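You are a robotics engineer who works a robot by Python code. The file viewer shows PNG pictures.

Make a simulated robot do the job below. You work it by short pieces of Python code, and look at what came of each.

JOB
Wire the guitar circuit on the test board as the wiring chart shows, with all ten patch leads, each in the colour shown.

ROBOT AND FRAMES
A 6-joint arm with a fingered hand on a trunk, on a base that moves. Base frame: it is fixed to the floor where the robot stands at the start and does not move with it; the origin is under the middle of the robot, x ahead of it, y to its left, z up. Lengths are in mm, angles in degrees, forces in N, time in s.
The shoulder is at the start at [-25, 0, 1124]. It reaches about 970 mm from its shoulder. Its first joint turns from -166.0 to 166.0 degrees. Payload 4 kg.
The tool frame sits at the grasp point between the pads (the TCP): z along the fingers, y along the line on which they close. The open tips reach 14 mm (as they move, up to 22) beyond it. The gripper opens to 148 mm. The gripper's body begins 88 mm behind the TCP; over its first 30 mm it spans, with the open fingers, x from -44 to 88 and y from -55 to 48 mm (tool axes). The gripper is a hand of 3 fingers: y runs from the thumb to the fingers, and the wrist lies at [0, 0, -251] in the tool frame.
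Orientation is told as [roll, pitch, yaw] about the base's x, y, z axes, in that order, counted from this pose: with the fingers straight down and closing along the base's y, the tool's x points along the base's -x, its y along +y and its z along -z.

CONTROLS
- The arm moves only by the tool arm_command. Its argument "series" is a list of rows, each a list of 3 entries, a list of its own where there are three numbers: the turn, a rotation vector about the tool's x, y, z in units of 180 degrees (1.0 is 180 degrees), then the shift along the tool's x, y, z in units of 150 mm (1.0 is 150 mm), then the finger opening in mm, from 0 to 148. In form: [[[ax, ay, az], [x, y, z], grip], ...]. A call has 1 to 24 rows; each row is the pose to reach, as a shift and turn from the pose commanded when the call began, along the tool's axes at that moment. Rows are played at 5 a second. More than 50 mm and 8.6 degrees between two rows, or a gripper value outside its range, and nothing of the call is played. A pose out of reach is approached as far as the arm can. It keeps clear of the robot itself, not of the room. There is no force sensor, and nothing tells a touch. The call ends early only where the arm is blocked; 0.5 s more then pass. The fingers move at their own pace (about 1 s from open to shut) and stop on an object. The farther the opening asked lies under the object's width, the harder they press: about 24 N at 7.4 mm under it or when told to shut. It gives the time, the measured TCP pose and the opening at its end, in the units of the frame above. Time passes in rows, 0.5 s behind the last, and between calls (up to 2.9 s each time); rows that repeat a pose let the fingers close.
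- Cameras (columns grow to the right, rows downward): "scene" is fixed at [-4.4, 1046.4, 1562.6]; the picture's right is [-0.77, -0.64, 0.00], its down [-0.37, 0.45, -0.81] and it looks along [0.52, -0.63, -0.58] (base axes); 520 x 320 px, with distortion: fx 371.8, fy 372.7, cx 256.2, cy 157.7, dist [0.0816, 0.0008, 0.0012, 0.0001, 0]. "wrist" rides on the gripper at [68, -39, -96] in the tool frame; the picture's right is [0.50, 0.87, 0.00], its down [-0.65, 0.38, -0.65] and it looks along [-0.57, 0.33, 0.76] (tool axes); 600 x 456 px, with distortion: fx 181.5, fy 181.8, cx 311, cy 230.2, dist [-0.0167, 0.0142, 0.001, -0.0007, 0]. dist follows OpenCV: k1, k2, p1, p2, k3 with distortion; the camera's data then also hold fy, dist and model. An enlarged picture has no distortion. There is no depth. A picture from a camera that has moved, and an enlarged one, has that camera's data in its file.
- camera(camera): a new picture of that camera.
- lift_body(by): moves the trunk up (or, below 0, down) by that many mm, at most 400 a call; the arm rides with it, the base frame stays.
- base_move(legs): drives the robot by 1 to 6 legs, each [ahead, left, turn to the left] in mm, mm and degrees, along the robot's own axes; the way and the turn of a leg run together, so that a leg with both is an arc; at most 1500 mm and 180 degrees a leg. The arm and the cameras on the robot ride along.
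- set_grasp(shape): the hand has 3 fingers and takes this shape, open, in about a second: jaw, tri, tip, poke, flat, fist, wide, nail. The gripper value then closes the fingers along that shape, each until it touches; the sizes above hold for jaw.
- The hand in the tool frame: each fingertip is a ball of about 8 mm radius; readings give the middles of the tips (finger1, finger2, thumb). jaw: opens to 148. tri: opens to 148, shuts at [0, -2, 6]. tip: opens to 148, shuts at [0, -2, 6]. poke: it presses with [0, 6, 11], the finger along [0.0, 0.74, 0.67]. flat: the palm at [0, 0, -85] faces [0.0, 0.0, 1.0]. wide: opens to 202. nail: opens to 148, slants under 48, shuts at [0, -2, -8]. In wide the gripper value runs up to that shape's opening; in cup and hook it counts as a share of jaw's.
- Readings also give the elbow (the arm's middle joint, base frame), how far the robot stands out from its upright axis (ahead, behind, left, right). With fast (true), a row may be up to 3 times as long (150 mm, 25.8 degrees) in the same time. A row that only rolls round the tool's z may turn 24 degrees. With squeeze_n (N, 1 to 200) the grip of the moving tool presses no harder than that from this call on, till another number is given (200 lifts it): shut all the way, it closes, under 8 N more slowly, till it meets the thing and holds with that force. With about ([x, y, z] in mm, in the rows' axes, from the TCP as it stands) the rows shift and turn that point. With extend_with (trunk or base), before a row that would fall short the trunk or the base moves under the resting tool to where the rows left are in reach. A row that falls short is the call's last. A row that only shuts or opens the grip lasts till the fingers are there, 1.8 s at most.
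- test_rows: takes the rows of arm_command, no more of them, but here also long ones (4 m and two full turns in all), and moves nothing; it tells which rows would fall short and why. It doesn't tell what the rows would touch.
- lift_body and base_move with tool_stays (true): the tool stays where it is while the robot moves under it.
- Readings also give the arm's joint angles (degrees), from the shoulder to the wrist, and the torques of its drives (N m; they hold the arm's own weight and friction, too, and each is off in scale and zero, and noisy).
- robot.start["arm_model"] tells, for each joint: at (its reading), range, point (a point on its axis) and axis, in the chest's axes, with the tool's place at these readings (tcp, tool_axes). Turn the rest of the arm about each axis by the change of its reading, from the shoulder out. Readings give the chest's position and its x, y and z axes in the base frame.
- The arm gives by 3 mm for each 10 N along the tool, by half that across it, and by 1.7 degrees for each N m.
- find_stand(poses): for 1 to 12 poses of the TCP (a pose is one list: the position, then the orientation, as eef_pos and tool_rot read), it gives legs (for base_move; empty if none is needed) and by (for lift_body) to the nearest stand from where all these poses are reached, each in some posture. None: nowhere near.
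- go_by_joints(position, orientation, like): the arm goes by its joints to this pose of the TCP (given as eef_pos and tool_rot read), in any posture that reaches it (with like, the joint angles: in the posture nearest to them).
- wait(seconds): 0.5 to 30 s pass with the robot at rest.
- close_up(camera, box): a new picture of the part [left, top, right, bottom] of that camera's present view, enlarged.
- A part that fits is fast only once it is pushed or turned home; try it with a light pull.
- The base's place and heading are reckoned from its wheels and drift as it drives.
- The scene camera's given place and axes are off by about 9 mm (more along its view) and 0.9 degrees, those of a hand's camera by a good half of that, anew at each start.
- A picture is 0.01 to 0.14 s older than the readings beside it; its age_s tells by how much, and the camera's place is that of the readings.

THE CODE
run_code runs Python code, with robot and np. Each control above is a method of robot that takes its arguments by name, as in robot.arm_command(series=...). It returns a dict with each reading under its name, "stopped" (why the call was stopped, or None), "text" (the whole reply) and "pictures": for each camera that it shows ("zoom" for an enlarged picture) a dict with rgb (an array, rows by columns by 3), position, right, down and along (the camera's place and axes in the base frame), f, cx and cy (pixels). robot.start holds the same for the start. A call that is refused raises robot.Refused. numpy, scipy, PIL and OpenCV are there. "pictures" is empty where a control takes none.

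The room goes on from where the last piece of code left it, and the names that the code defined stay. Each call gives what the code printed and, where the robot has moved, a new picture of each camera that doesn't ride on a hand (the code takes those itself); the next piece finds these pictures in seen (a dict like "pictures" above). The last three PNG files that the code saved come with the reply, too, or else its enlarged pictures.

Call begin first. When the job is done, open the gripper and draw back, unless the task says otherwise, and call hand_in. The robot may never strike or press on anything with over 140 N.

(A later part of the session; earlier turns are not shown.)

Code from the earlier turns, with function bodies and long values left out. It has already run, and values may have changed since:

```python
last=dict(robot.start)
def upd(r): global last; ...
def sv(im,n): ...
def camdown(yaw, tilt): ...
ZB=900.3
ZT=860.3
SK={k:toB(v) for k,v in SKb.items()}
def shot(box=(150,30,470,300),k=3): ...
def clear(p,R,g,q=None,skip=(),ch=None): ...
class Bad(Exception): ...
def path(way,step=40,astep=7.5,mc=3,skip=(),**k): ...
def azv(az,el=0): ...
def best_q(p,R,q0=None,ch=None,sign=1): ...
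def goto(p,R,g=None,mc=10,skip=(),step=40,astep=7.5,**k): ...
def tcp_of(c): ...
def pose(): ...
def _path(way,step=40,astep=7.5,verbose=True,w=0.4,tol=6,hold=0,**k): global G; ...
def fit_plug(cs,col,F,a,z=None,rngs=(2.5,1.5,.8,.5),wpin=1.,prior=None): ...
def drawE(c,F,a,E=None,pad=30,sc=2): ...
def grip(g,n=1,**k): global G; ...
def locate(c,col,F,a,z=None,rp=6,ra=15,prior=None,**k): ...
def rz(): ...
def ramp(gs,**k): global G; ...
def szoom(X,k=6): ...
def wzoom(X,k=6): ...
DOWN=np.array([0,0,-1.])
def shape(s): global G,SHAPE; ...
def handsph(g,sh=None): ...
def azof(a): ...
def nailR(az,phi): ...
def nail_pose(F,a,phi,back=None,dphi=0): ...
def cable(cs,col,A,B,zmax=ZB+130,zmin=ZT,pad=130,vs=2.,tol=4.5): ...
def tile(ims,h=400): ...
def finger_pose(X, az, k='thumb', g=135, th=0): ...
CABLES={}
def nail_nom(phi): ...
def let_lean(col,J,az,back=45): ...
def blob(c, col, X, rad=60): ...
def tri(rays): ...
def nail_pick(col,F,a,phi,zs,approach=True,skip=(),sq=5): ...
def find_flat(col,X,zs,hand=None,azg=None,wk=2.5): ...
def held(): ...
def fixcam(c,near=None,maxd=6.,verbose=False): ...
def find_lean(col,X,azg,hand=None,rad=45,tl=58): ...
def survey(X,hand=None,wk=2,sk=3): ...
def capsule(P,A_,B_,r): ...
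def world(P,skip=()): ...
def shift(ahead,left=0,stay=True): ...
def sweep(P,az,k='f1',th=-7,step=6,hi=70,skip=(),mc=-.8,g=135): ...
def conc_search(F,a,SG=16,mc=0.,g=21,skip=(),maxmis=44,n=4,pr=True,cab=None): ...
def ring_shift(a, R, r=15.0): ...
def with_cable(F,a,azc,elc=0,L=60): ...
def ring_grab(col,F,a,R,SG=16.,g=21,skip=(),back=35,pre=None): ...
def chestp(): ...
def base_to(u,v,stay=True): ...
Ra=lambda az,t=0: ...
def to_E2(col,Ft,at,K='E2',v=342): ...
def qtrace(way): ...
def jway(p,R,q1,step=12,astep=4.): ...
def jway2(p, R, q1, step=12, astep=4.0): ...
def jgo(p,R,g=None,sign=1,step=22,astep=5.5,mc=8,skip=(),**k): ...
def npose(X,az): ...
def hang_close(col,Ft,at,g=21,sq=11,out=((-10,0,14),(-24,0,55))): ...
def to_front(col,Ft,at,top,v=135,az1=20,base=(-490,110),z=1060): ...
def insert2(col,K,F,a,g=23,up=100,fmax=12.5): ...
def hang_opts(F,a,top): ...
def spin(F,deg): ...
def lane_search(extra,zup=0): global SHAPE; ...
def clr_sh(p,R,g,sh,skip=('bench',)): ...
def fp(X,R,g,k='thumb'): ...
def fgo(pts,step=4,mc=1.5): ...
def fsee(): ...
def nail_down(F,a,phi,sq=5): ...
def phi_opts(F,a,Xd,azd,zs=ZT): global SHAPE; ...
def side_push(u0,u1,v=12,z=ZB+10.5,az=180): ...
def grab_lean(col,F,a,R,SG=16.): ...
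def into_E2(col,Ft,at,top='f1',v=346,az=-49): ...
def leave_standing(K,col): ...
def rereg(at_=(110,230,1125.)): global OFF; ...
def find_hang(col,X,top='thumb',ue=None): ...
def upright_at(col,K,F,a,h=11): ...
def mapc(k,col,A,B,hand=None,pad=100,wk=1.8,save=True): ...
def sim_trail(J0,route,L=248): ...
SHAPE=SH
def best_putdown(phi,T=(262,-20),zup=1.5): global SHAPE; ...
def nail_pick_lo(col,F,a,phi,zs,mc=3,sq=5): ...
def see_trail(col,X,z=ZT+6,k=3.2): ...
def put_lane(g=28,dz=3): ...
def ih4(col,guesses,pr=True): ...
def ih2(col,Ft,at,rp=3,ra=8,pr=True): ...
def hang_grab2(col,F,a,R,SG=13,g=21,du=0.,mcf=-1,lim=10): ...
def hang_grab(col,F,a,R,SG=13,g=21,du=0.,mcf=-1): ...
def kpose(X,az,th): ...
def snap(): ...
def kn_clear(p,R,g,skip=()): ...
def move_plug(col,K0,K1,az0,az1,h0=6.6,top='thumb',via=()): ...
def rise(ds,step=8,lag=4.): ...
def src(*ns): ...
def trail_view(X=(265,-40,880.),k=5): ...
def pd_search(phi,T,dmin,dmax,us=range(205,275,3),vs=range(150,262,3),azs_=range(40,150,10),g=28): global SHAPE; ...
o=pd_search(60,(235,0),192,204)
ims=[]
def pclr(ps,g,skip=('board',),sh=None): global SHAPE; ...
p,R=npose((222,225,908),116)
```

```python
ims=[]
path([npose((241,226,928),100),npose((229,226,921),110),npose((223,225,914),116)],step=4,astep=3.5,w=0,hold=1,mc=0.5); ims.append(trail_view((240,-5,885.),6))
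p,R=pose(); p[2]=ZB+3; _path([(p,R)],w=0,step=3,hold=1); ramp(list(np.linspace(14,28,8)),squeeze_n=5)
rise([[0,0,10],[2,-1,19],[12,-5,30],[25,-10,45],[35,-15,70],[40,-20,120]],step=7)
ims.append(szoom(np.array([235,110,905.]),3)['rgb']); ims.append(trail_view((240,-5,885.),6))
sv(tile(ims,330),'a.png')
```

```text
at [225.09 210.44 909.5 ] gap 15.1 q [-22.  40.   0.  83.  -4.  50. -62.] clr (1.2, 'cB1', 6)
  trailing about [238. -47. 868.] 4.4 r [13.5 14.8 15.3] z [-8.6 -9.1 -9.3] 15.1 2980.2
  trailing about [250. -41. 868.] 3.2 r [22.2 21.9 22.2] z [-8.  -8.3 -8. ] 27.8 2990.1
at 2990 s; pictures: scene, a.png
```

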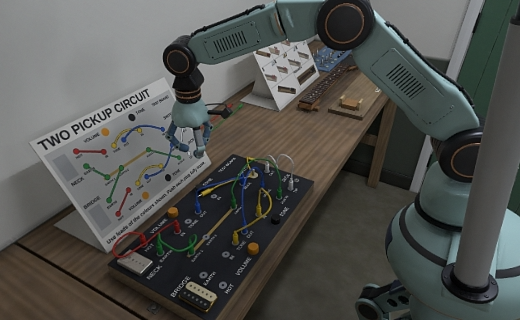

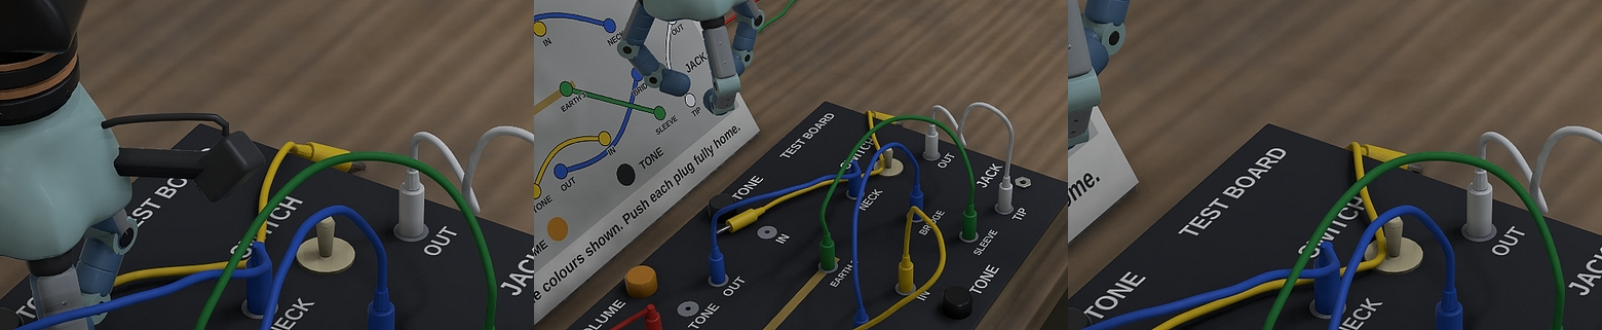

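```python
p,R=pose(); path([(p+[0,-30,50],R)],verbose=False)
F,a=find_lean('y',(228,-18,882),-140)
sv(wzoom(np.array([215,40,900.]),1.8)['rgb'],'b.png')
```

```text
blob [235. -37. 870.] [10.3, 10.3]
  F [221.8 -43.6 867.8] az -124 tilt 61 joint [239. -18. 885.] tip z 0.8 (101, 73)
at 2994 s; pictures: scene, a.png, b.png
```

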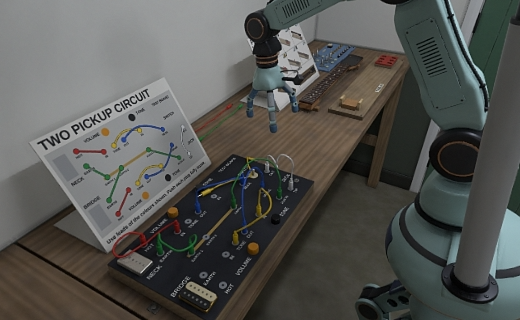

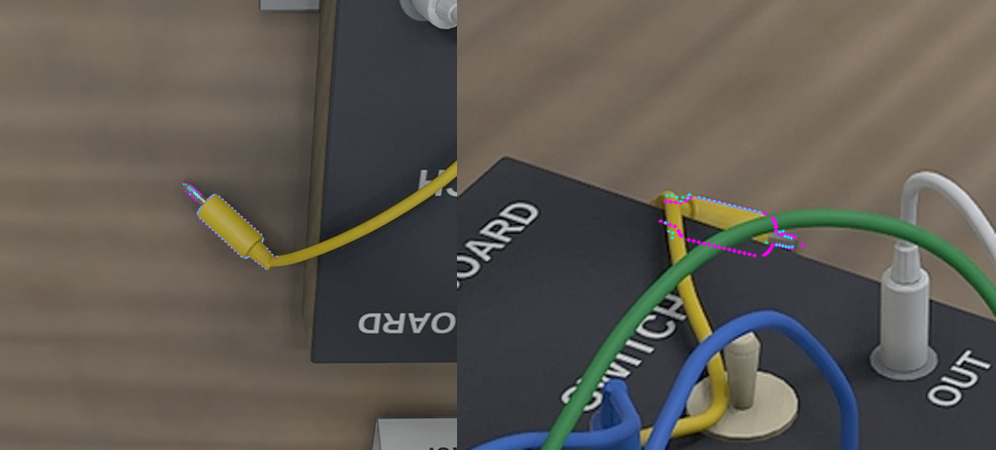

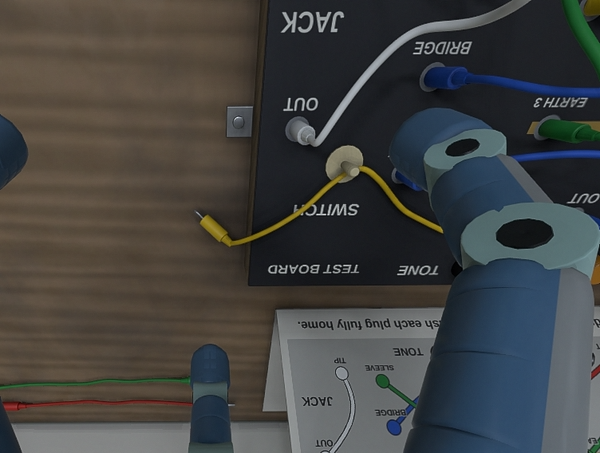

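```python
with_cable(F,a,110,35,L=30)
Rs=conc_search(F,a,SG=16,n=6)
sv(szoom(np.array([170,70,905.]),6)['rgb'],'a.png')
```

```text
0 mis 44 clr 0.8 z [-0.42 -0.09 -0.9 ] thumb az -98 [  0.  55.   0.  60.  -6.  83. -79.] [[217, -21, 882], [246, -28, 869], [228, -52, 880]]
   1 mis 44 clr 0.8 z [-0.42 -0.09 -0.9 ] thumb az 137 [ 0. 55.  0. 60. -6. 82. 41.] [[246, -28, 869], [228, -52, 880], [217, -21, 882]]
at 2994 s; pictures: a.png
```

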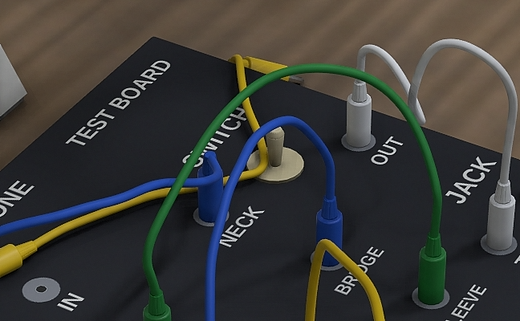

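```python
CABLES.pop('tmp',None)
side_push(198,247)
F,a=find_lean('y',(245,-22,878),-150)
```

```text
[(2.0, 'board', 0), (6.8, 'cW', 26), (12.0, 'pSWO', 25), (28.8, 'cG3', 35)] [(39.8, 'cW', 22), (46.6, 'pSWO', 21)]
  blob [267. -19. 841.] [25.8, 25.8]
  F [257.3 -30.2 873. ] az -147 tilt 63 joint [284. -13. 889.] tip z 6.7 (88, 45)
at 3011 s; pictures: scene, b.png, a.png
```

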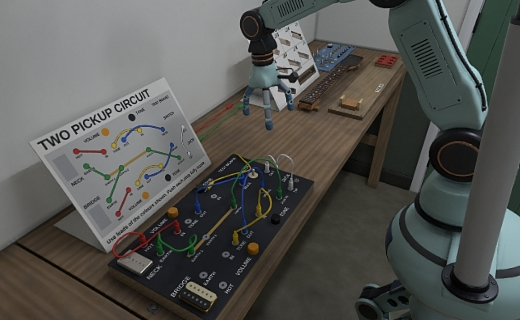

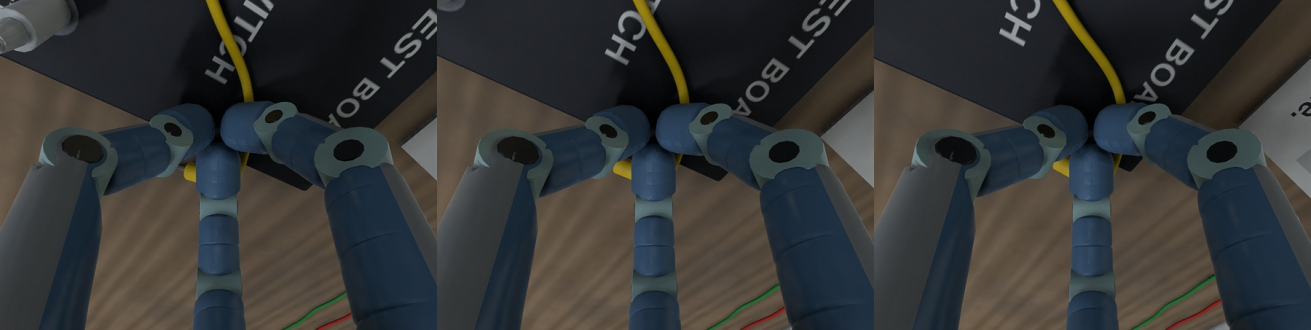

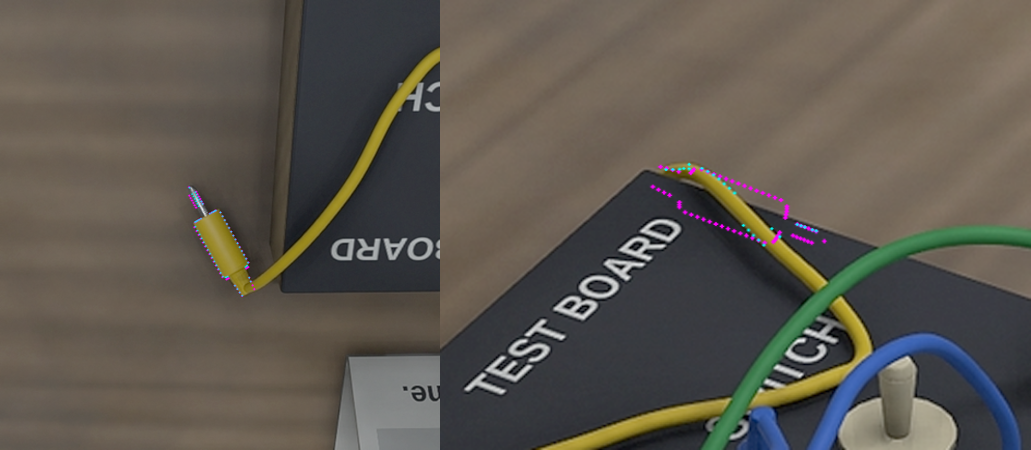

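```python
c1=let_lean.c
p,R=pose()
goto(np.array([255,-135,985.]),camdown(0,8),135,hold=2,verbose=False)
c2=fixcam(wzoom(F-a*13,4),F); print(c1['position'].round(),c2['position'].round(),c2.get('fix'),c1.get('fix'))
F,a=locate([c1,c2],'y',F-[0,0,5],a,rp=3,ra=10,prior=lambda F_,a_:[((F_+13.5*a_)[2]-ZT-1.3)/1.])
print('  F',F.round(1),'az',round(azof(a)),'tilt',round(np.degrees(np.arccos(-a[2]))),'joint',(F-36*a).round(),'tip z',round((F+13.5*a)[2]-ZT,1),fit_plug.info)
sv(tile([drawE(c1,F,a,fit_plug.E[0],pad=170),drawE(c2,F,a,fit_plug.E[1],pad=170)],450),'a.png')
```

```text
[ 116.  -44. 1156.] [ 194. -136. 1090.] None None
  F [260.5 -29.6 866. ] az -148 tilt 65 joint [288. -12. 881.] tip z 0.0 (126, 109)
at 3012 s; pictures: scene, a.png
```

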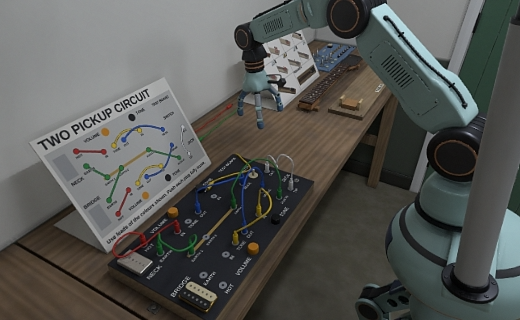

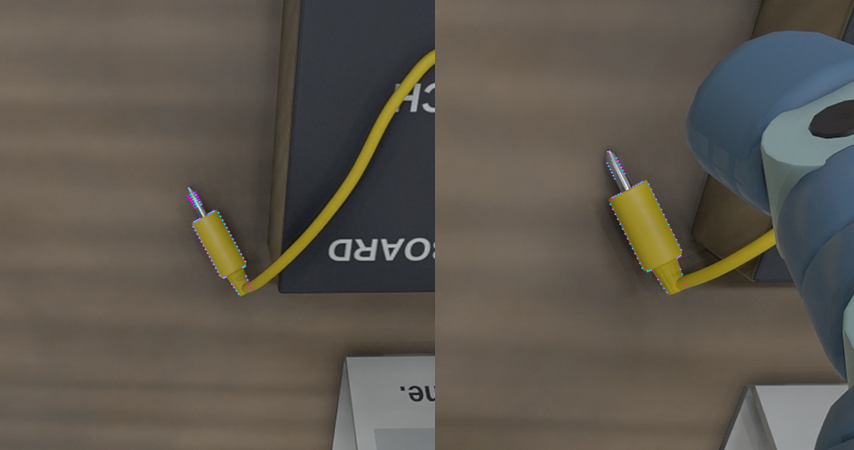

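```python
with_cable(F,a,138,45,L=28)
Rs=conc_search(F,a,SG=16,n=6)
print('SG 18'); Rs2=conc_search(F,a,SG=18,n=6,mc=-1)
sv(c2['rgb'],'a.png')
```

```text
SG 18
at 3012 s; pictures: a.png
```

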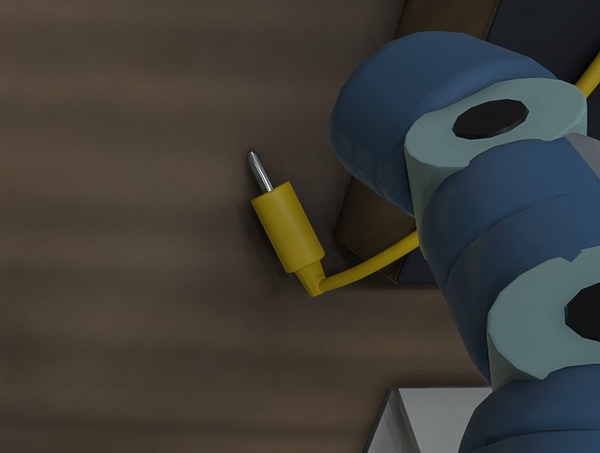

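```python
CABLES.pop('tmp',None)
c,s_=survey((230,80,903),hand=[215,20,1075],wk=1.7,sk=3.6)
C=cable([c,s_],'y',F-36*a,np.array([232,175,905.]),zmax=940,pad=70); print(len(C)*5,C[::2].round().astype(int).tolist())
Cy=C
sv(tile([c['rgb'],s_['rgb']],480),'a.png')
```

```text
285 [[283, -16, 887], [275, -14, 892], [271, -7, 897], [264, -2, 902], [255, 3, 903], [248, 9, 906], [239, 13, 906], [231, 19, 907], [222, 22, 907], [213, 27, 906], [204, 30, 905], [195, 35, 904], [188, 42, 907], [186, 51, 907], [189, 60, 904], [193, 69, 905], [199, 77, 906], [206, 84, 905], [211, 92, 906], [216, 101, 906], [221, 109, 906], [226, 118, 906], [231, 127, 906], [235, 136, 907], [238, 145, 908], [240, 155, 908], [240, 164, 912], [240, 174, 914], [234, 176, 907]]
at 3014 s; pictures: scene, a.png
```

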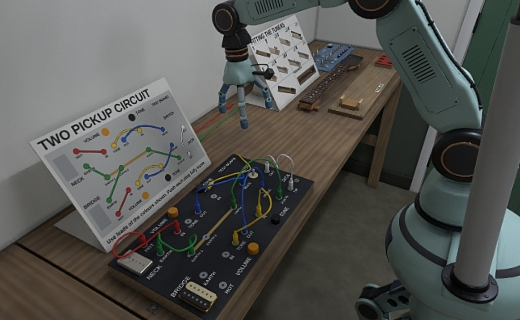

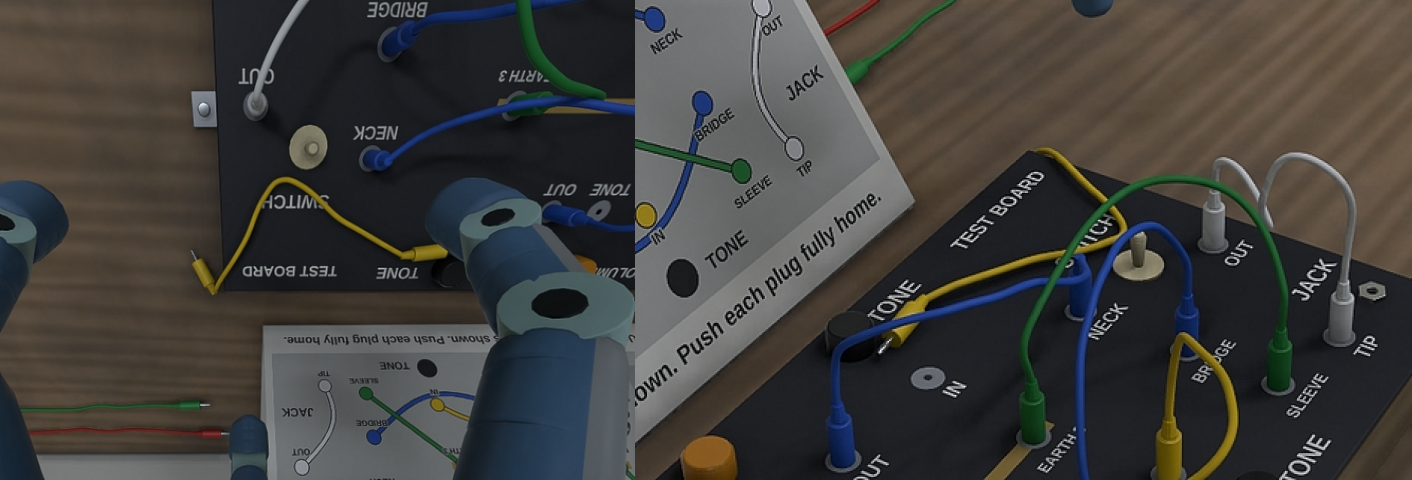

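```python
import time
def whatif(uj,vj,az,tl,azc=120):
    a=azv(az,tl-90); zj=ZT+1.3+49.5*np.cos(np.radians(tl)); F=np.array([uj,vj,zj])+36*a
    with_cable(F,a,azc,np.clip((902-zj)*3,0,60),L=25); r=conc_search(F,a,SG=16,n=1,pr=False); CABLES.pop('tmp',None)
    return None if not r else round(np.degrees(np.arccos(np.clip(r[0][:,2]@a,-1,1))))
t0=time.time()
for uj in (240,262,274):
    for tl,vj in ((56,-12),(48,-8),(40,-5)):
        print(uj,tl,[(az,whatif(uj,vj,az,tl)) for az in (-160,-135,-110,-85,-60)],round(time.time()-t0))
sv(c2['rgb'][::3,::3],'a.png')
```

```text
240 56 [(-160, None), (-135, 44), (-110, None), (-85, None), (-60, None)] 19
240 48 [(-160, None), (-135, None), (-110, None), (-85, None), (-60, None)] 29
240 40 [(-160, None), (-135, None), (-110, None), (-85, None), (-60, None)] 42
262 56 [(-160, None), (-135, 40), (-110, 36), (-85, 44), (-60, 44)] 74
262 48 [(-160, None), (-135, None), (-110, 44), (-85, 40), (-60, 44)] 94
262 40 [(-160, None), (-135, None), (-110, None), (-85, None), (-60, None)] 116
274 56 [(-160, None), (-135, 32), (-110, 28), (-85, 24), (-60, 20)] 149
274 48 [(-160, None), (-135, 44), (-110, 32), (-85, 20), (-60, 16)] 192
274 40 [(-160, None), (-135, None), (-110, 40), (-85, 28), (-60, 16)] 215
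at 3014 s; pictures: a.png
```

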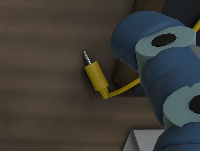

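```python
J=F-36*a; P=[np.r_[J[:2]+38*azv(t)[:2],870.0] for t in (185,200,215,230,245,258)]
print(np.round(P,1))
for k in ('thumb','f1','f2'):
    p,R=finger_pose(P[0],90,k,135,-7); q=best_q(p,R); print(k,None if q is None else q.round(),clear(p,R,135,q)[:3],clear(p+[0,0,40],R,135,q)[:2])
```

```text
[[250.4 -15.8 870. ]
 [252.6 -25.5 870. ]
 [257.1 -34.3 870. ]
 [263.8 -41.6 870. ]
 [272.2 -46.9 870. ]
 [280.4 -49.7 870. ]]
thumb [ 5. 40.  0. 87. -9. 45. 90.] [(0.1, 'board', 24), (1.2, 'bench', 20), (76.4, 'chart', 35)] [(10.0, 'board', 20), (41.2, 'bench', 20)]
f1 [  5.  40.   0.  87.  -9.  45. -30.] [(0.1, 'board', 4), (1.2, 'bench', 0), (54.8, 'cW', 35)] [(10.0, 'board', 0), (41.2, 'bench', 0)]
f2 [   5.   40.    0.   87.   -9.   45. -150.] [(0.1, 'board', 14), (1.2, 'bench', 10), (83.8, 'chart', 10)] [(10.0, 'board', 10), (41.2, 'bench', 10)]
at 3014 s; pictures: none, as the robot has not moved
```

```python
P[0]=np.array([247,-19.,870])
sweep(P,90,k='thumb',th=-7,step=4,hi=75)
def two_views(col,F,a,h1,h2,ra=14,rp=3):
    cs=[]
    for h in (h1,h2):
        goto(np.array(h,float),camdown(0,8),135,hold=2,verbose=False); cs.append(fixcam(wzoom(F-a*13,3.5),F))
    M,res=tri([blob(c,col,F-a*13,40) for c in cs]); print('  blob',M.round(),res)
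    F,a=locate(cs,col,M+13*a,a,rp=rp,ra=ra,prior=lambda F_,a_:[((F_+13.5*a_)[2]-ZT-1.3)/1.])
    print('  F',F.round(1),'az',round(azof(a)),'tilt',round(np.degrees(np.arccos(-a[2]))),'joint',(F-36*a).round(),'tip z',round((F+13.5*a)[2]-ZT,1),fit_plug.info)
    sv(tile([drawE(c,F,a,e,pad=170) for c,e in zip(cs,fit_plug.E)],450),'a.png'); two_views.cs=cs; return F,a
F,a=two_views('y',np.array([290,-45,866.]),azv(-85,-25),(275,-150,985),(215,-30,1040))
```

```text
blob [291. -28. 864.] [0.7, 0.7]
  F [288.8 -41.6 864.9] az -88 tilt 65 joint [288.  -9. 880.] tip z -1.1 (130, 119)
at 3037 s; pictures: scene, a.png
```

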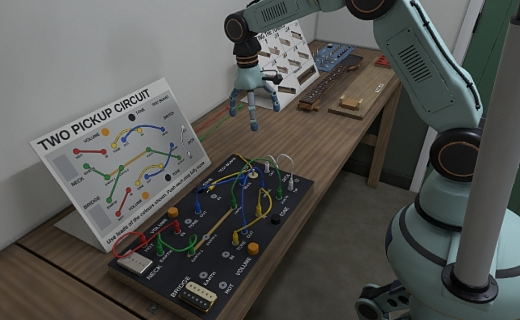

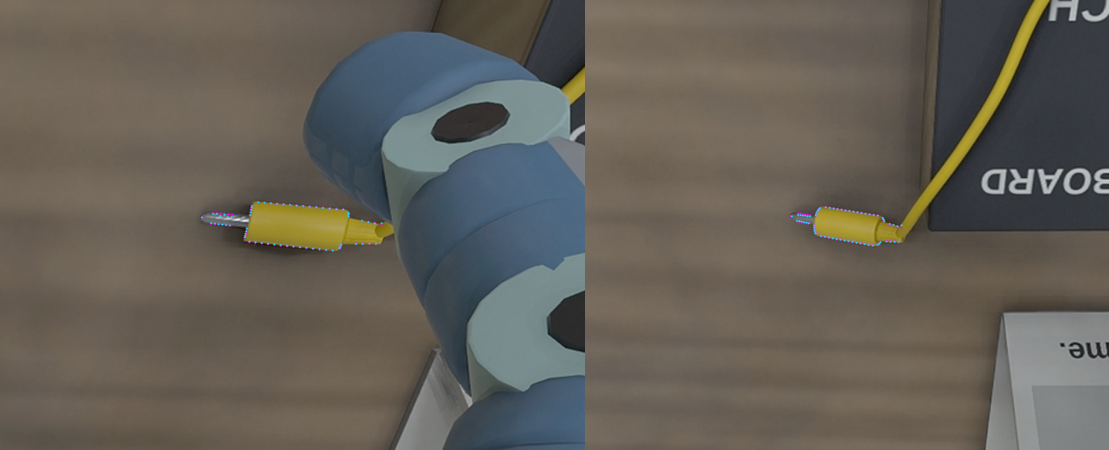

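```python
F=F+[0,0,1.]
with_cable(F,a,148,42,L=28)
Rs=conc_search(F,a,SG=16,n=6)
print('SG 18'); Rs2=conc_search(F,a,SG=18,n=6,mc=-.5)
sv(c2['rgb'][::3,::3],'a.png')
```

```text
SG 18
at 3037 s; pictures: a.png
```

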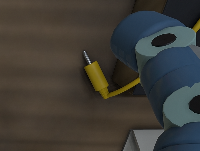

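```python
CABLES.pop('tmp',None)
c,s_=survey((215,60,903),hand=[215,20,1075],wk=2.2,sk=5)
C=cable([c,s_],'y',F-36*a,np.array([232,175,905.]),zmax=940,pad=70); print(len(C)*5,C[:38:2].round().astype(int).tolist())
P=[np.array([204,48,909.8]),np.array([182,50,909.8])]
for az in (90,120,150,180):
  for k in ('thumb','f1'):
    o=[]
    for X in P:
        p,R=finger_pose(X,az,k,135,-7); q=best_q(p,R); o.append([x for x in clear(p,R,135,q) if x[1]!='board'][:2])
    print(az,k,None if q is None else q[6].round(),o)
sv(tile([c['rgb'],s_['rgb']],400),'a.png')
```

```text
275 [[284, -18, 885], [279, -13, 892], [274, -7, 897], [266, -3, 902], [257, 1, 904], [248, 6, 906], [240, 10, 906], [231, 15, 906], [222, 19, 906], [213, 23, 906], [203, 26, 905], [195, 31, 904], [187, 38, 905], [184, 46, 908], [186, 56, 906], [191, 64, 904], [195, 73, 906], [202, 80, 906], [208, 89, 906]]
90 thumb 99.0 [[(23.4, 'swbase', 20), (29.2, 'switch', 22)], [(4.0, 'swbase', 20), (8.3, 'switch', 22)]]
90 f1 -21.0 [[(23.4, 'swbase', 0), (29.2, 'switch', 2)], [(4.0, 'swbase', 0), (8.3, 'switch', 2)]]
120 thumb 69.0 [[(23.4, 'swbase', 20), (27.3, 'switch', 23)], [(4.0, 'swbase', 20), (7.3, 'switch', 22)]]
120 f1 -51.0 [[(23.4, 'swbase', 0), (27.3, 'switch', 3)], [(4.0, 'swbase', 0), (7.3, 'switch', 2)]]
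150 thumb 38.0 [[(21.2, 'chart', 0), (23.4, 'swbase', 20)], [(4.0, 'swbase', 20), (7.1, 'switch', 22)]]
150 f1 -82.0 [[(21.2, 'chart', 10), (23.4, 'swbase', 0)], [(4.0, 'swbase', 0), (7.1, 'switch', 2)]]
180 thumb 7.0 [[(23.4, 'swbase', 20), (26.7, 'switch', 23)], [(4.0, 'swbase', 20), (7.8, 'switch', 22)]]
180 f1 -113.0 [[(23.4, 'swbase', 0), (26.7, 'switch', 3)], [(4.0, 'swbase', 0), (7.8, 'switch', 2)]]
at 3037 s; pictures: scene, a.png
```

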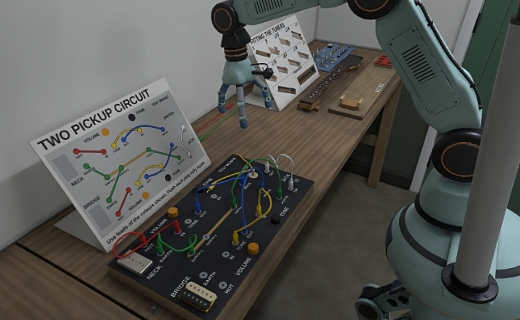

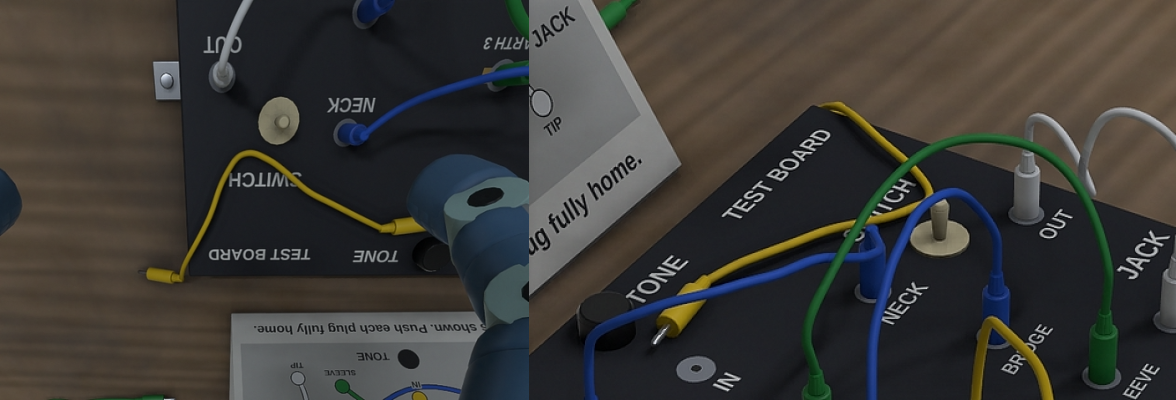

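```python
W=[finger_pose(np.array(X),90,'thumb',135,-7) for X in ((204,45,909.8),(190,45.5,909.8),(185,46,909.8),(181,46,909.8))]
p,R=W[0]
goto(p+[0,0,70],R,135,hold=1,verbose=False,mc=3); path([(p+[0,0,20],R)],step=15,hold=1,w=.6,verbose=False,mc=0); path([(p,R)],step=5,hold=1,w=0,mc=-.5,verbose=False)
ims=[wzoom(np.array([245,5,895.]),2)['rgb']]
for x in W[1:]:
    path([x],step=3,w=0,mc=-.5,verbose=False,hold=1); ims.append(wzoom(np.array([245,5,895.]),2)['rgb'])
sv(tile(ims,340),'a.png'); sv(szoom(np.array([220,30,905.]),6)['rgb'],'b.png')
```

```text
at 3049 s; pictures: scene, a.png, b.png
```

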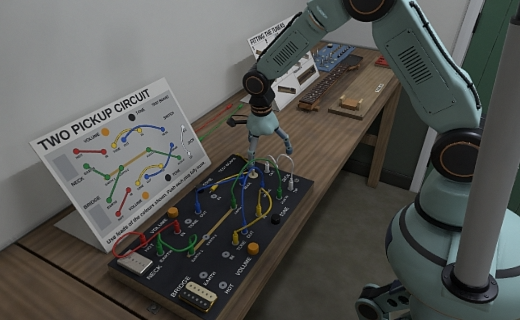

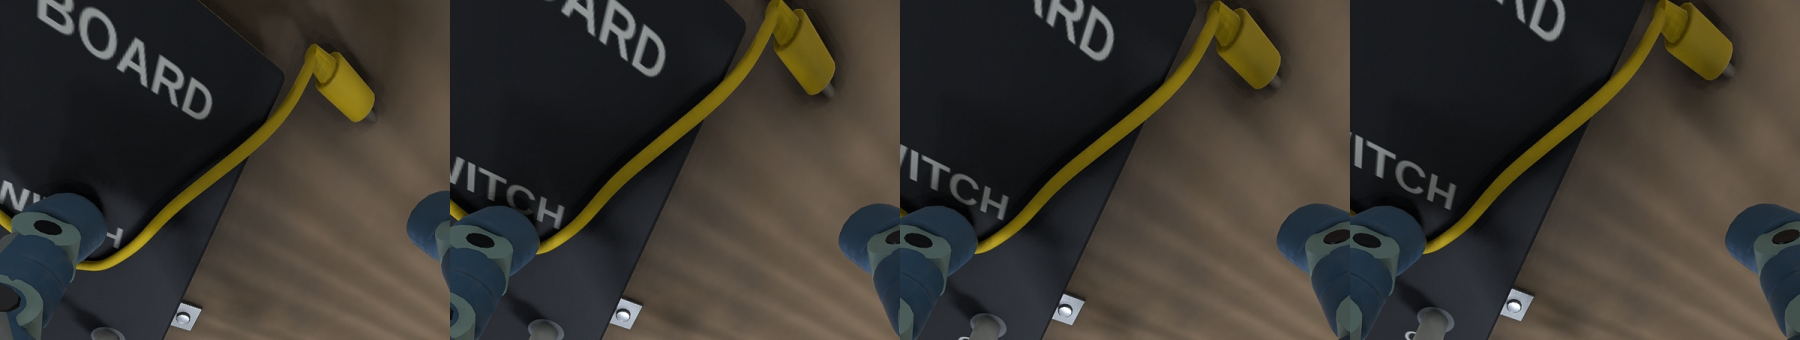

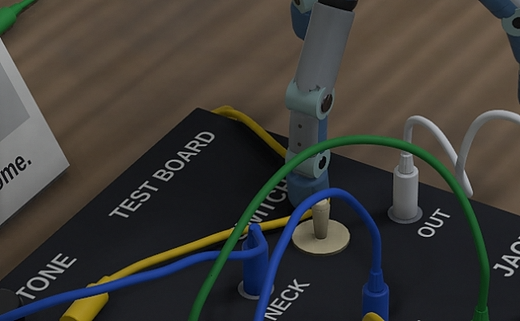

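```python
p,R=pose(); path([(p+[6,0,0],R),(p+[8,0,20],R),(p+[15,-10,80],R)],step=8,w=0,mc=-.5,verbose=False)
F,a=two_views('y',np.array([287,-38,868.]),azv(-78,-32),(225,-30,1040),(275,-150,985))
```

```text
blob [285. -30. 867.] [0.0, 0.0]
  F [285.5 -42.9 867.4] az -78 tilt 68 joint [279. -10. 881.] tip z 2.0 (116, 86)
at 3059 s; pictures: scene, a.png
```

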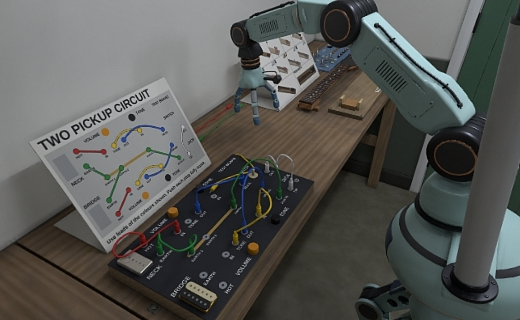

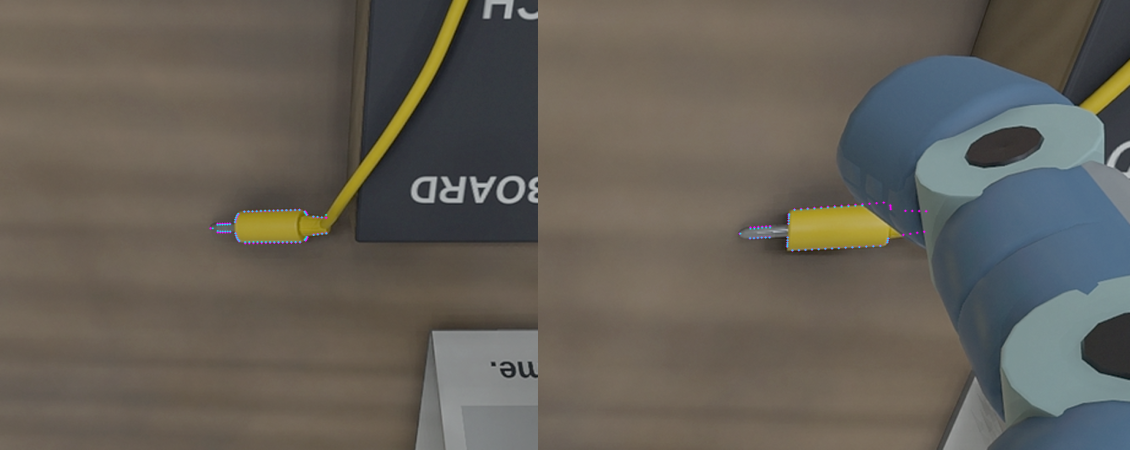

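```python
base_to(-350,110)
rereg((130,200,1125.))
F,a=find_flat('y',(236,178),ZB,hand=[205,150,1075],azg=95)
SH=SHAPE;SHAPE='nail'
for phi in range(0,360,60):
    p,R=nail_pose(F,a,phi); q=best_q(p,R); print(phi,None if q is None else q.round(),clear(p,R,30,q,('board',))[:3],[kn_clear(p+[0,0,z],R,30) for z in (0,20,40,60)])
SHAPE=SH
```

```text
base None [103.3, 352.4, 8.9] chest [-350.  109. 1127.] tcp [ 276. -154.  984.]
  disc [ 1.    0.11 -0.18  0.11 -0.08 -0.08 14.  ]
  disc [ 0.13  0.02 -0.21  0.11 -0.05  0.   15.  ]
  lies [225.8 185.  906.3] 96.9 (65, 64)
0 [-7. 36.  0. 92. -1. 45.  1.] [(-7.0, 'tN', 1), (2.7, 'cB1', 34), (26.6, 'cG3', 28)] [(26.6, 'cB1'), (24.2, 'cB1'), (21.0, 'cG3'), (23.0, 'cG3')]
60 [ -7.  35.   0.  94.  -1.  44. -59.] [(-5.6, 'cG3', 34), (-0.0, 'tN', 12), (3.3, 'cB2', 35)] [(21.4, 'cB1'), (27.8, 'cB1'), (29.8, 'cB1'), (28.8, 'cB1')]
120 [  -7.   36.    0.   92.   -1.   45. -119.] [(-7.0, 'tN', 11), (19.1, 'cB1', 6), (26.6, 'cG3', 8)] [(26.6, 'cB1'), (24.2, 'cB1'), (21.0, 'cG3'), (23.0, 'cG3')]
180 None [(-0.0, 'tN', 22), (13.6, 'pSWN', 6), (17.6, 'cB1', 6)] [(21.4, 'cB1'), (27.8, 'cB1'), (29.8, 'cB1'), (28.8, 'cB1')]
240 [ -7.  36.   0.  92.  -1.  45. 121.] [(-7.0, 'tN', 21), (19.1, 'cB1', 16), (26.6, 'cG3', 18)] [(26.6, 'cB1'), (24.2, 'cB1'), (21.0, 'cG3'), (23.0, 'cG3')]
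300 [-7. 35.  0. 94. -1. 44. 61.] [(-0.0, 'tN', 2), (13.6, 'pSWN', 16), (17.6, 'cB1', 16)] [(21.4, 'cB1'), (27.8, 'cB1'), (29.8, 'cB1'), (28.8, 'cB1')]
at 3066 s; pictures: scene, a.png
```

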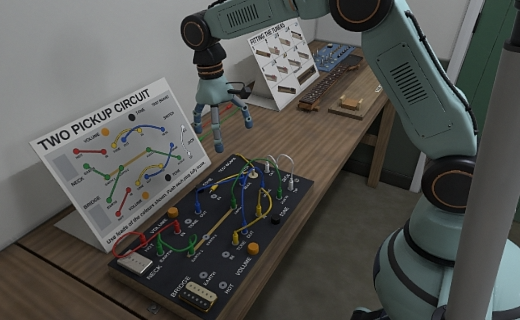

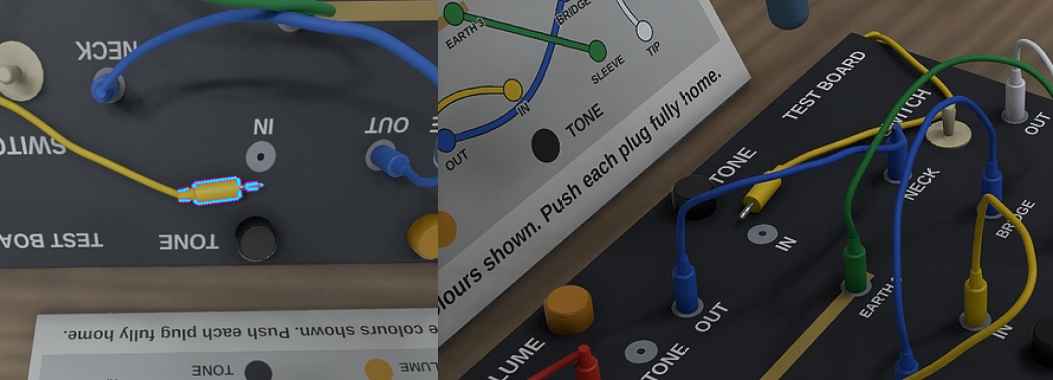

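```python
def nail_pick2(col,F,a,phi,zs,g=24,skip=(),sq=5,mc=1.):
    a=np.array([a[0],a[1],0]);a/=np.linalg.norm(a);F=np.array([F[0],F[1],zs+6])
    if SHAPE!='nail': shape('nail')
    p,R=nail_pose(F,a,phi); print('  ',clear(p,R,g,None,('board','bench'))[:2])
    grip(g,1); goto(p+[0,0,max(45,pose()[0][2]-p[2]-25)],R,g,verbose=False,skip=skip); path([(p+[0,0,45],R)],verbose=False,skip=skip)
    path([(p+[0,0,18],R,g)],hold=2,w=.6,step=12,verbose=False,skip=skip,mc=mc)
    c=fixcam(wzoom(F-a*8,5),F); F2,a2=locate(c,col,F,a,z=zs+6,rp=3,ra=5); print('  refit',F2-F,round(azof(a2)-azof(a),1),fit_plug.info)
    if fit_plug.info[1]<20: sv(drawE(c,F2,a2,fit_plug.E[0]),'a.png'); raise Bad('poor fit')
    F,a=F2,a2;a[2]=0;a/=np.linalg.norm(a);F[2]=zs+6;p,R=nail_pose(F,a,phi); cl=clear(p,R,g,None,('board','bench')+tuple(skip))[0]; print('  ',cl)
    if cl[0]<mc: raise Bad('tight')
    p=p+(pose()[0]-tcp_of(c)[0])*[.7,.7,0]
    _path([(p+[0,0,6],R,g)],hold=1,w=0);t0_=last['joint torques']
    for dz in (3,1,-.5,-2,-3):
        _path([(p+[0,0,dz],R)],w=0); t=last['joint torques']; dt=t[1]-t0_[1]+t[3]-t0_[3]
        if dt>3.0: break
    print('  down',dz,round(dt,1)); box=(255,168,365,252); ims=[shot(box,3.6)['rgb']]
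    grip(0,1,squeeze_n=sq); ims.append(shot(box,3.6)['rgb'])
    _path([(p+[0,0,22],R)],w=0,step=6,hold=2); print('  held',*rz()); ims.append(shot(box,3.6)['rgb']); nail_pick.ims=ims
    sv(np.hstack(ims),'a.png')
    if last['finger_gap']<10: raise Bad('missed')
    return nail_nom(phi)
Ft,at=nail_pick2('y',F,a,300,ZB,g=24,mc=1.)
```

```text
[(0.1, 'tN', 3), (14.6, 'pSWN', 16)]
  refit [-0.65 -0.55 -1.63] 0.9 (54, 46)
   (-0.1, 'tN', 3)
Traceback (most recent call last):
  File "code423", line 22, in <module>
    Ft,at=nail_pick2('y',F,a,300,ZB,g=24,mc=1.)
          ~~~~~~~~~~^^^^^^^^^^^^^^^^^^^^^^^^^^^
  File "code423", line 10, in nail_pick2
    if cl[0]<mc: raise Bad('tight')
                 ^^^^^^^^^^^^^^^^^^
Bad: tight
at 3076 s; pictures: scene, 5205_zoom.png
```

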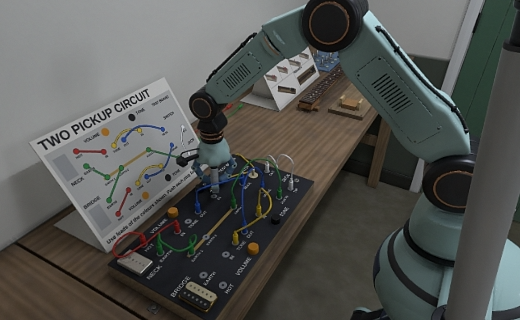

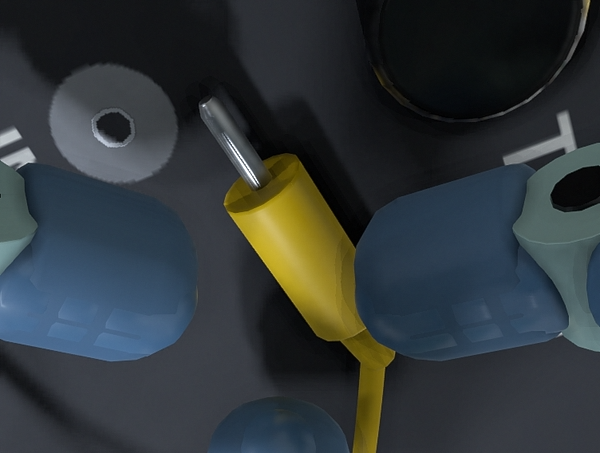

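```python
F=F+[-.65,-.55,0]; M=F-13*a
for d in (0,-5,-8,-11):
    a2=azv(97.8+d); p,R=nail_pose(M+13*a2,a2,300); print(d,[clear(p,R,g,None,('board',))[0] for g in (26,16)])
a2=azv(97.8-8); F2=M+13*a2; F2[2]=ZB+6; p,R=nail_pose(F2,a2,300)
path([(p+[0,0,16],R,26)],step=6,astep=4,w=0,hold=1,verbose=False,mc=1)
def nail_down2(p,R,phi,g=26,sq=5):
    _path([(p+[0,0,6],R,g)],hold=1,w=0);t0_=last['joint torques']
    for dz in (3,1,-.5,-2,-3):
        _path([(p+[0,0,dz],R)],w=0); t=last['joint torques']; dt=t[1]-t0_[1]+t[3]-t0_[3]
        if dt>3.0: break
    print('  down',dz,round(dt,1)); box=(255,168,365,252); ims=[shot(box,3.6)['rgb']]
    grip(0,1,squeeze_n=sq); ims.append(shot(box,3.6)['rgb'])
    _path([(p+[0,0,22],R)],w=0,step=6,hold=2); print('  held',*rz()); ims.append(shot(box,3.6)['rgb'])
    sv(np.hstack(ims),'a.png')
    if last['finger_gap']<10: raise Bad('missed')
    return nail_nom(phi)
if clear(p,R,26,None,('board',))[0][0]>=2: Ft,at=nail_down2(p,R,300)
```

```text
0 [(0.0, 'tN', 3), (-0.3, 'tN', 3)]
-5 [(2.8, 'tN', 2), (2.5, 'tN', 3)]
-8 [(4.4, 'tN', 2), (4.2, 'tN', 3)]
-11 [(6.0, 'tN', 2), (5.9, 'tN', 3)]
  down -3 2.9
  held r [16.7 14.6 16.2] z [ -9.3 -10.3  -8.7] 16.6 3082.0
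at 3082 s; pictures: scene, a.png
```

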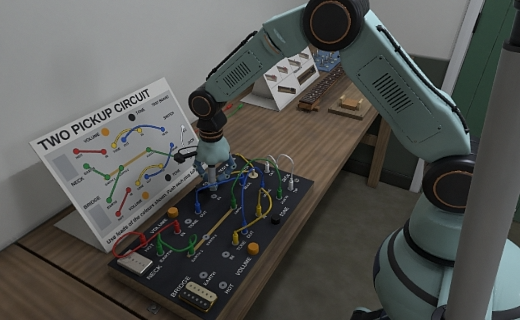

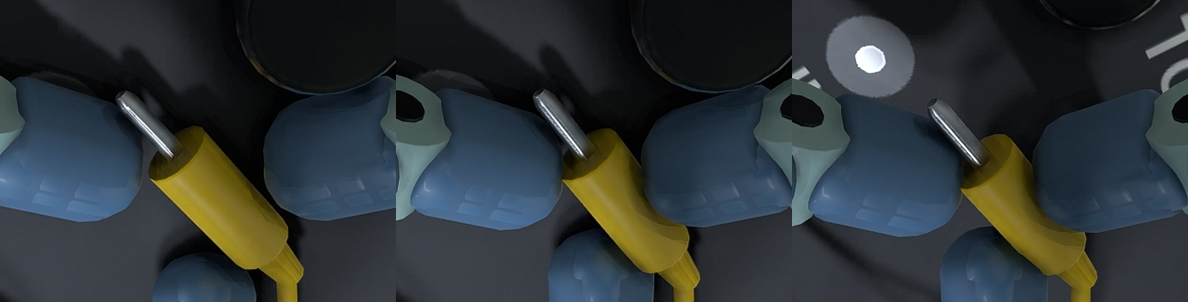

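```python
way=[npose((245,180,965),88),npose((268,150,1030),85),npose((268,110,1110),85),npose((255,110,1185),85)]
qtrace(way)
path(way,step=12,astep=5,w=.4)
upd(robot.wait(seconds=1.5)); print(*rz())
sv(tile([szoom(np.array([240,60,1020.]),1.8)['rgb'],wzoom(np.array([240,40,930.]),2)['rgb']],450),'a.png')
```

```text
n 23 min q5 48.0 maxstep [1. 1. 0. 2. 0. 2. 1.] err 0.2 end [ 1. 22.  0. 66.  0. 84. 64.]
at [ 249.42   97.61 1180.58] gap 16.3 q [ 0. 22.  0. 66.  0. 84. 64.] clr (23.6, 'tN', 1)
r [16.7 14.1 16.2] z [-9.3 -7.6 -8.7] 16.0 3089.8
at 3090 s; pictures: scene, a.png
```

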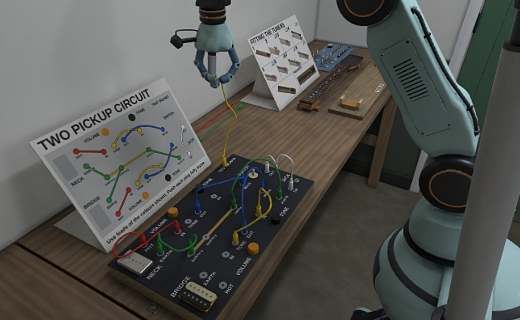

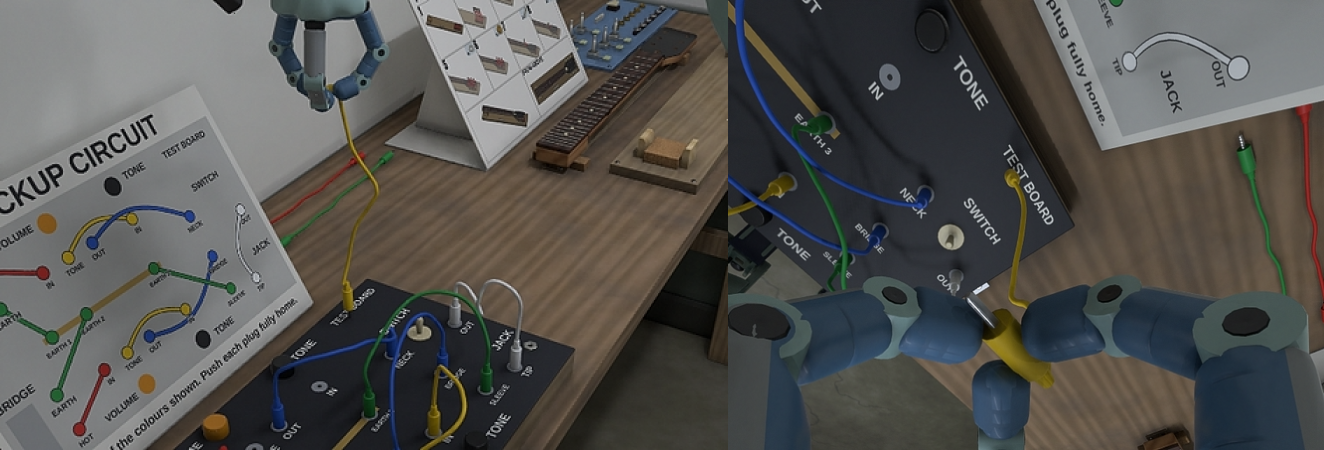

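```python
def look_hang(col,F,a,K=None,first=False,sa=6.,pr=True):
    M=F-13*a
    s=fixcam(szoom(F-a*5,6),F); cw=fixcam(wzoom(M,2.5),F); c=wzoom(M,6); c=dict(c); fx=cw.get('fix',np.zeros(3)); c['position']=c['position']+fx
    if first:
        M,res=tri([blob(s,col,M,45),blob(c,col,M,45)]); print('  blob',M.round(),res); F=M+13*a
    F0,a0=F.copy(),a.copy()
    pri=lambda F_,a_:list((F_-a_*13-F0+a0*13)/(6 if first else 3))+list((a_-a0)/np.radians(sa))
    F,a=locate([c,s],col,F0,a,rp=4 if first else 2.5,ra=7 if first else 4,prior=pri); tip=F+13.5*a
    if pr: print('  tip',(tip if K is None else tip-SK[K]).round(1),'axis',a.round(2),fit_plug.info,[len(e) for e in fit_plug.E],'fix',fx[:2].round(1),cw['nfix'],s.get('fix'))
    look_hang.ims=[drawE(c,F,a,fit_plug.E[0],pad=70),drawE(s,F,a,fit_plug.E[1],pad=50)]; look_hang.c,look_hang.s=c,s
    return F,a
Fb,ab=look_hang('y',np.array([255,75,930.]),DOWN,first=True)
sv(tile(look_hang.ims,500),'a.png'); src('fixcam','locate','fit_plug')
```

```text
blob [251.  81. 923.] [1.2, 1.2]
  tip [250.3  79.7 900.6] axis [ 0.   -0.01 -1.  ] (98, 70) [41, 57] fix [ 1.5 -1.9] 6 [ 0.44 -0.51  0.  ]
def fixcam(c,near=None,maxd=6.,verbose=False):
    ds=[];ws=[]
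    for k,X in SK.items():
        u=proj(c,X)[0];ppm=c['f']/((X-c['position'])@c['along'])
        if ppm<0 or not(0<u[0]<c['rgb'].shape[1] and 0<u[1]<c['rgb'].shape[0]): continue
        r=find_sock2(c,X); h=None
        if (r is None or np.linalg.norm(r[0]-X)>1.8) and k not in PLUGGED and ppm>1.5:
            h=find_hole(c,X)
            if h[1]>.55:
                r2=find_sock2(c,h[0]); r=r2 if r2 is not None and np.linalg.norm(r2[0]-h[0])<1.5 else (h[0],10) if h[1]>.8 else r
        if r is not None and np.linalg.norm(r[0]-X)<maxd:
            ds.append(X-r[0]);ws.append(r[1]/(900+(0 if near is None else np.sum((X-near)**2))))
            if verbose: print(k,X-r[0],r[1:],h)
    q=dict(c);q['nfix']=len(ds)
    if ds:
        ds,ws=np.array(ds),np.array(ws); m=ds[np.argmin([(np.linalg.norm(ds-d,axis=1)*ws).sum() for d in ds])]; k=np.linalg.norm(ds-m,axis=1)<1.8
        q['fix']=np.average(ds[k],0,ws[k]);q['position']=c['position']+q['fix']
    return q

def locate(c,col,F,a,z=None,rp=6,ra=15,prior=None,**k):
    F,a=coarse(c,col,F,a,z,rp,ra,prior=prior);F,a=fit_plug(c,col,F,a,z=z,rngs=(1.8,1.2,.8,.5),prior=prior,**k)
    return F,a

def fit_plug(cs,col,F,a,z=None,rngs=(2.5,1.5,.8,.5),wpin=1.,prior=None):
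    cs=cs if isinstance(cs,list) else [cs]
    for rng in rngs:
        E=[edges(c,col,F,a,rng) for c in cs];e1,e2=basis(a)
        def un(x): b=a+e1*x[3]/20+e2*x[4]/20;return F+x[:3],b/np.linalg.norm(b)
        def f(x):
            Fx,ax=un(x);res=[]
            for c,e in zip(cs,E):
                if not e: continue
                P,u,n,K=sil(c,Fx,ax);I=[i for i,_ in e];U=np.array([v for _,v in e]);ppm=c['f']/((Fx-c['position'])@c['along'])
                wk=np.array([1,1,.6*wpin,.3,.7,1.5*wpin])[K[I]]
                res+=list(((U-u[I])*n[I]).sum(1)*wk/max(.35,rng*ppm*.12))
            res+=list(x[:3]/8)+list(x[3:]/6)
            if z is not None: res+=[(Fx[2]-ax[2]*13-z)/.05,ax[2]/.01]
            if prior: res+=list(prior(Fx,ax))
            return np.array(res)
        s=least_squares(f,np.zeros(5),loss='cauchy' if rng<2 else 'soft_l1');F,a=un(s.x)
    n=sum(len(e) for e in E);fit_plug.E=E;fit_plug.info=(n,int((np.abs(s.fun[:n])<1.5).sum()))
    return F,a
at 3092 s; pictures: a.png
```

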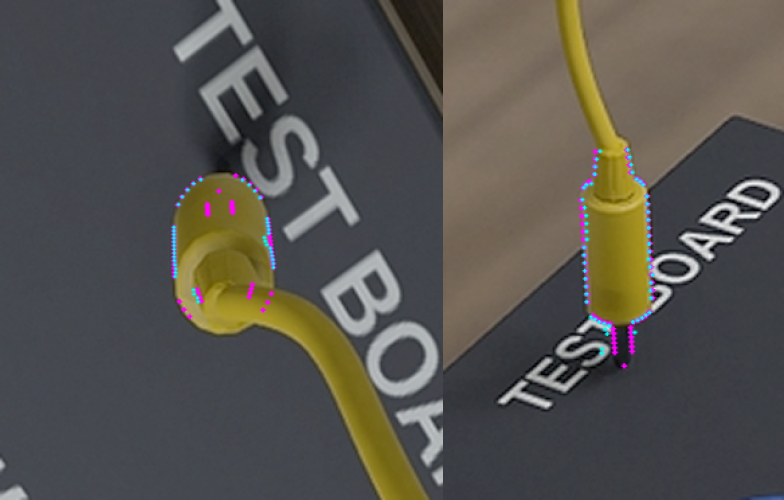

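```python
tip=Fb+13.5*ab; p,R=pose(); d=SK['NTI']+[0,0,9]-tip
path([(p+[0,0,10],R),(p+[d[0],d[1]*.6,10],R),(p+d,R)],step=8,w=0,hold=4)
upd(robot.wait(seconds=2))
Fb,ab=look_hang('y',Fb+d,ab,'NTI',first=True); ims=look_hang.ims
Fb,ab=look_hang('y',Fb,ab,'NTI'); ims=ims+look_hang.ims
sv(tile(ims,450),'a.png')
```

```text
at [ 208.62  215.5  1189.26] gap 16.6 q [-13.  17.   0.  73.  -2.  82.  77.] clr (197.5, 'chart', 6)
  blob [214. 191. 922.] [0.6, 0.6]
  tip [ 4.  -5.2  5.4] axis [-0. -0. -1.] (97, 86) [42, 55] fix [ 1.6 -1.3] 12 [ 0.39 -0.49  0.  ]
  tip [ 4.  -5.4  5.4] axis [-0.   -0.01 -1.  ] (98, 84) [43, 55] fix [ 1.6 -1.2] 12 [ 0.43 -0.64  0.  ]
at 3099 s; pictures: scene, a.png
```

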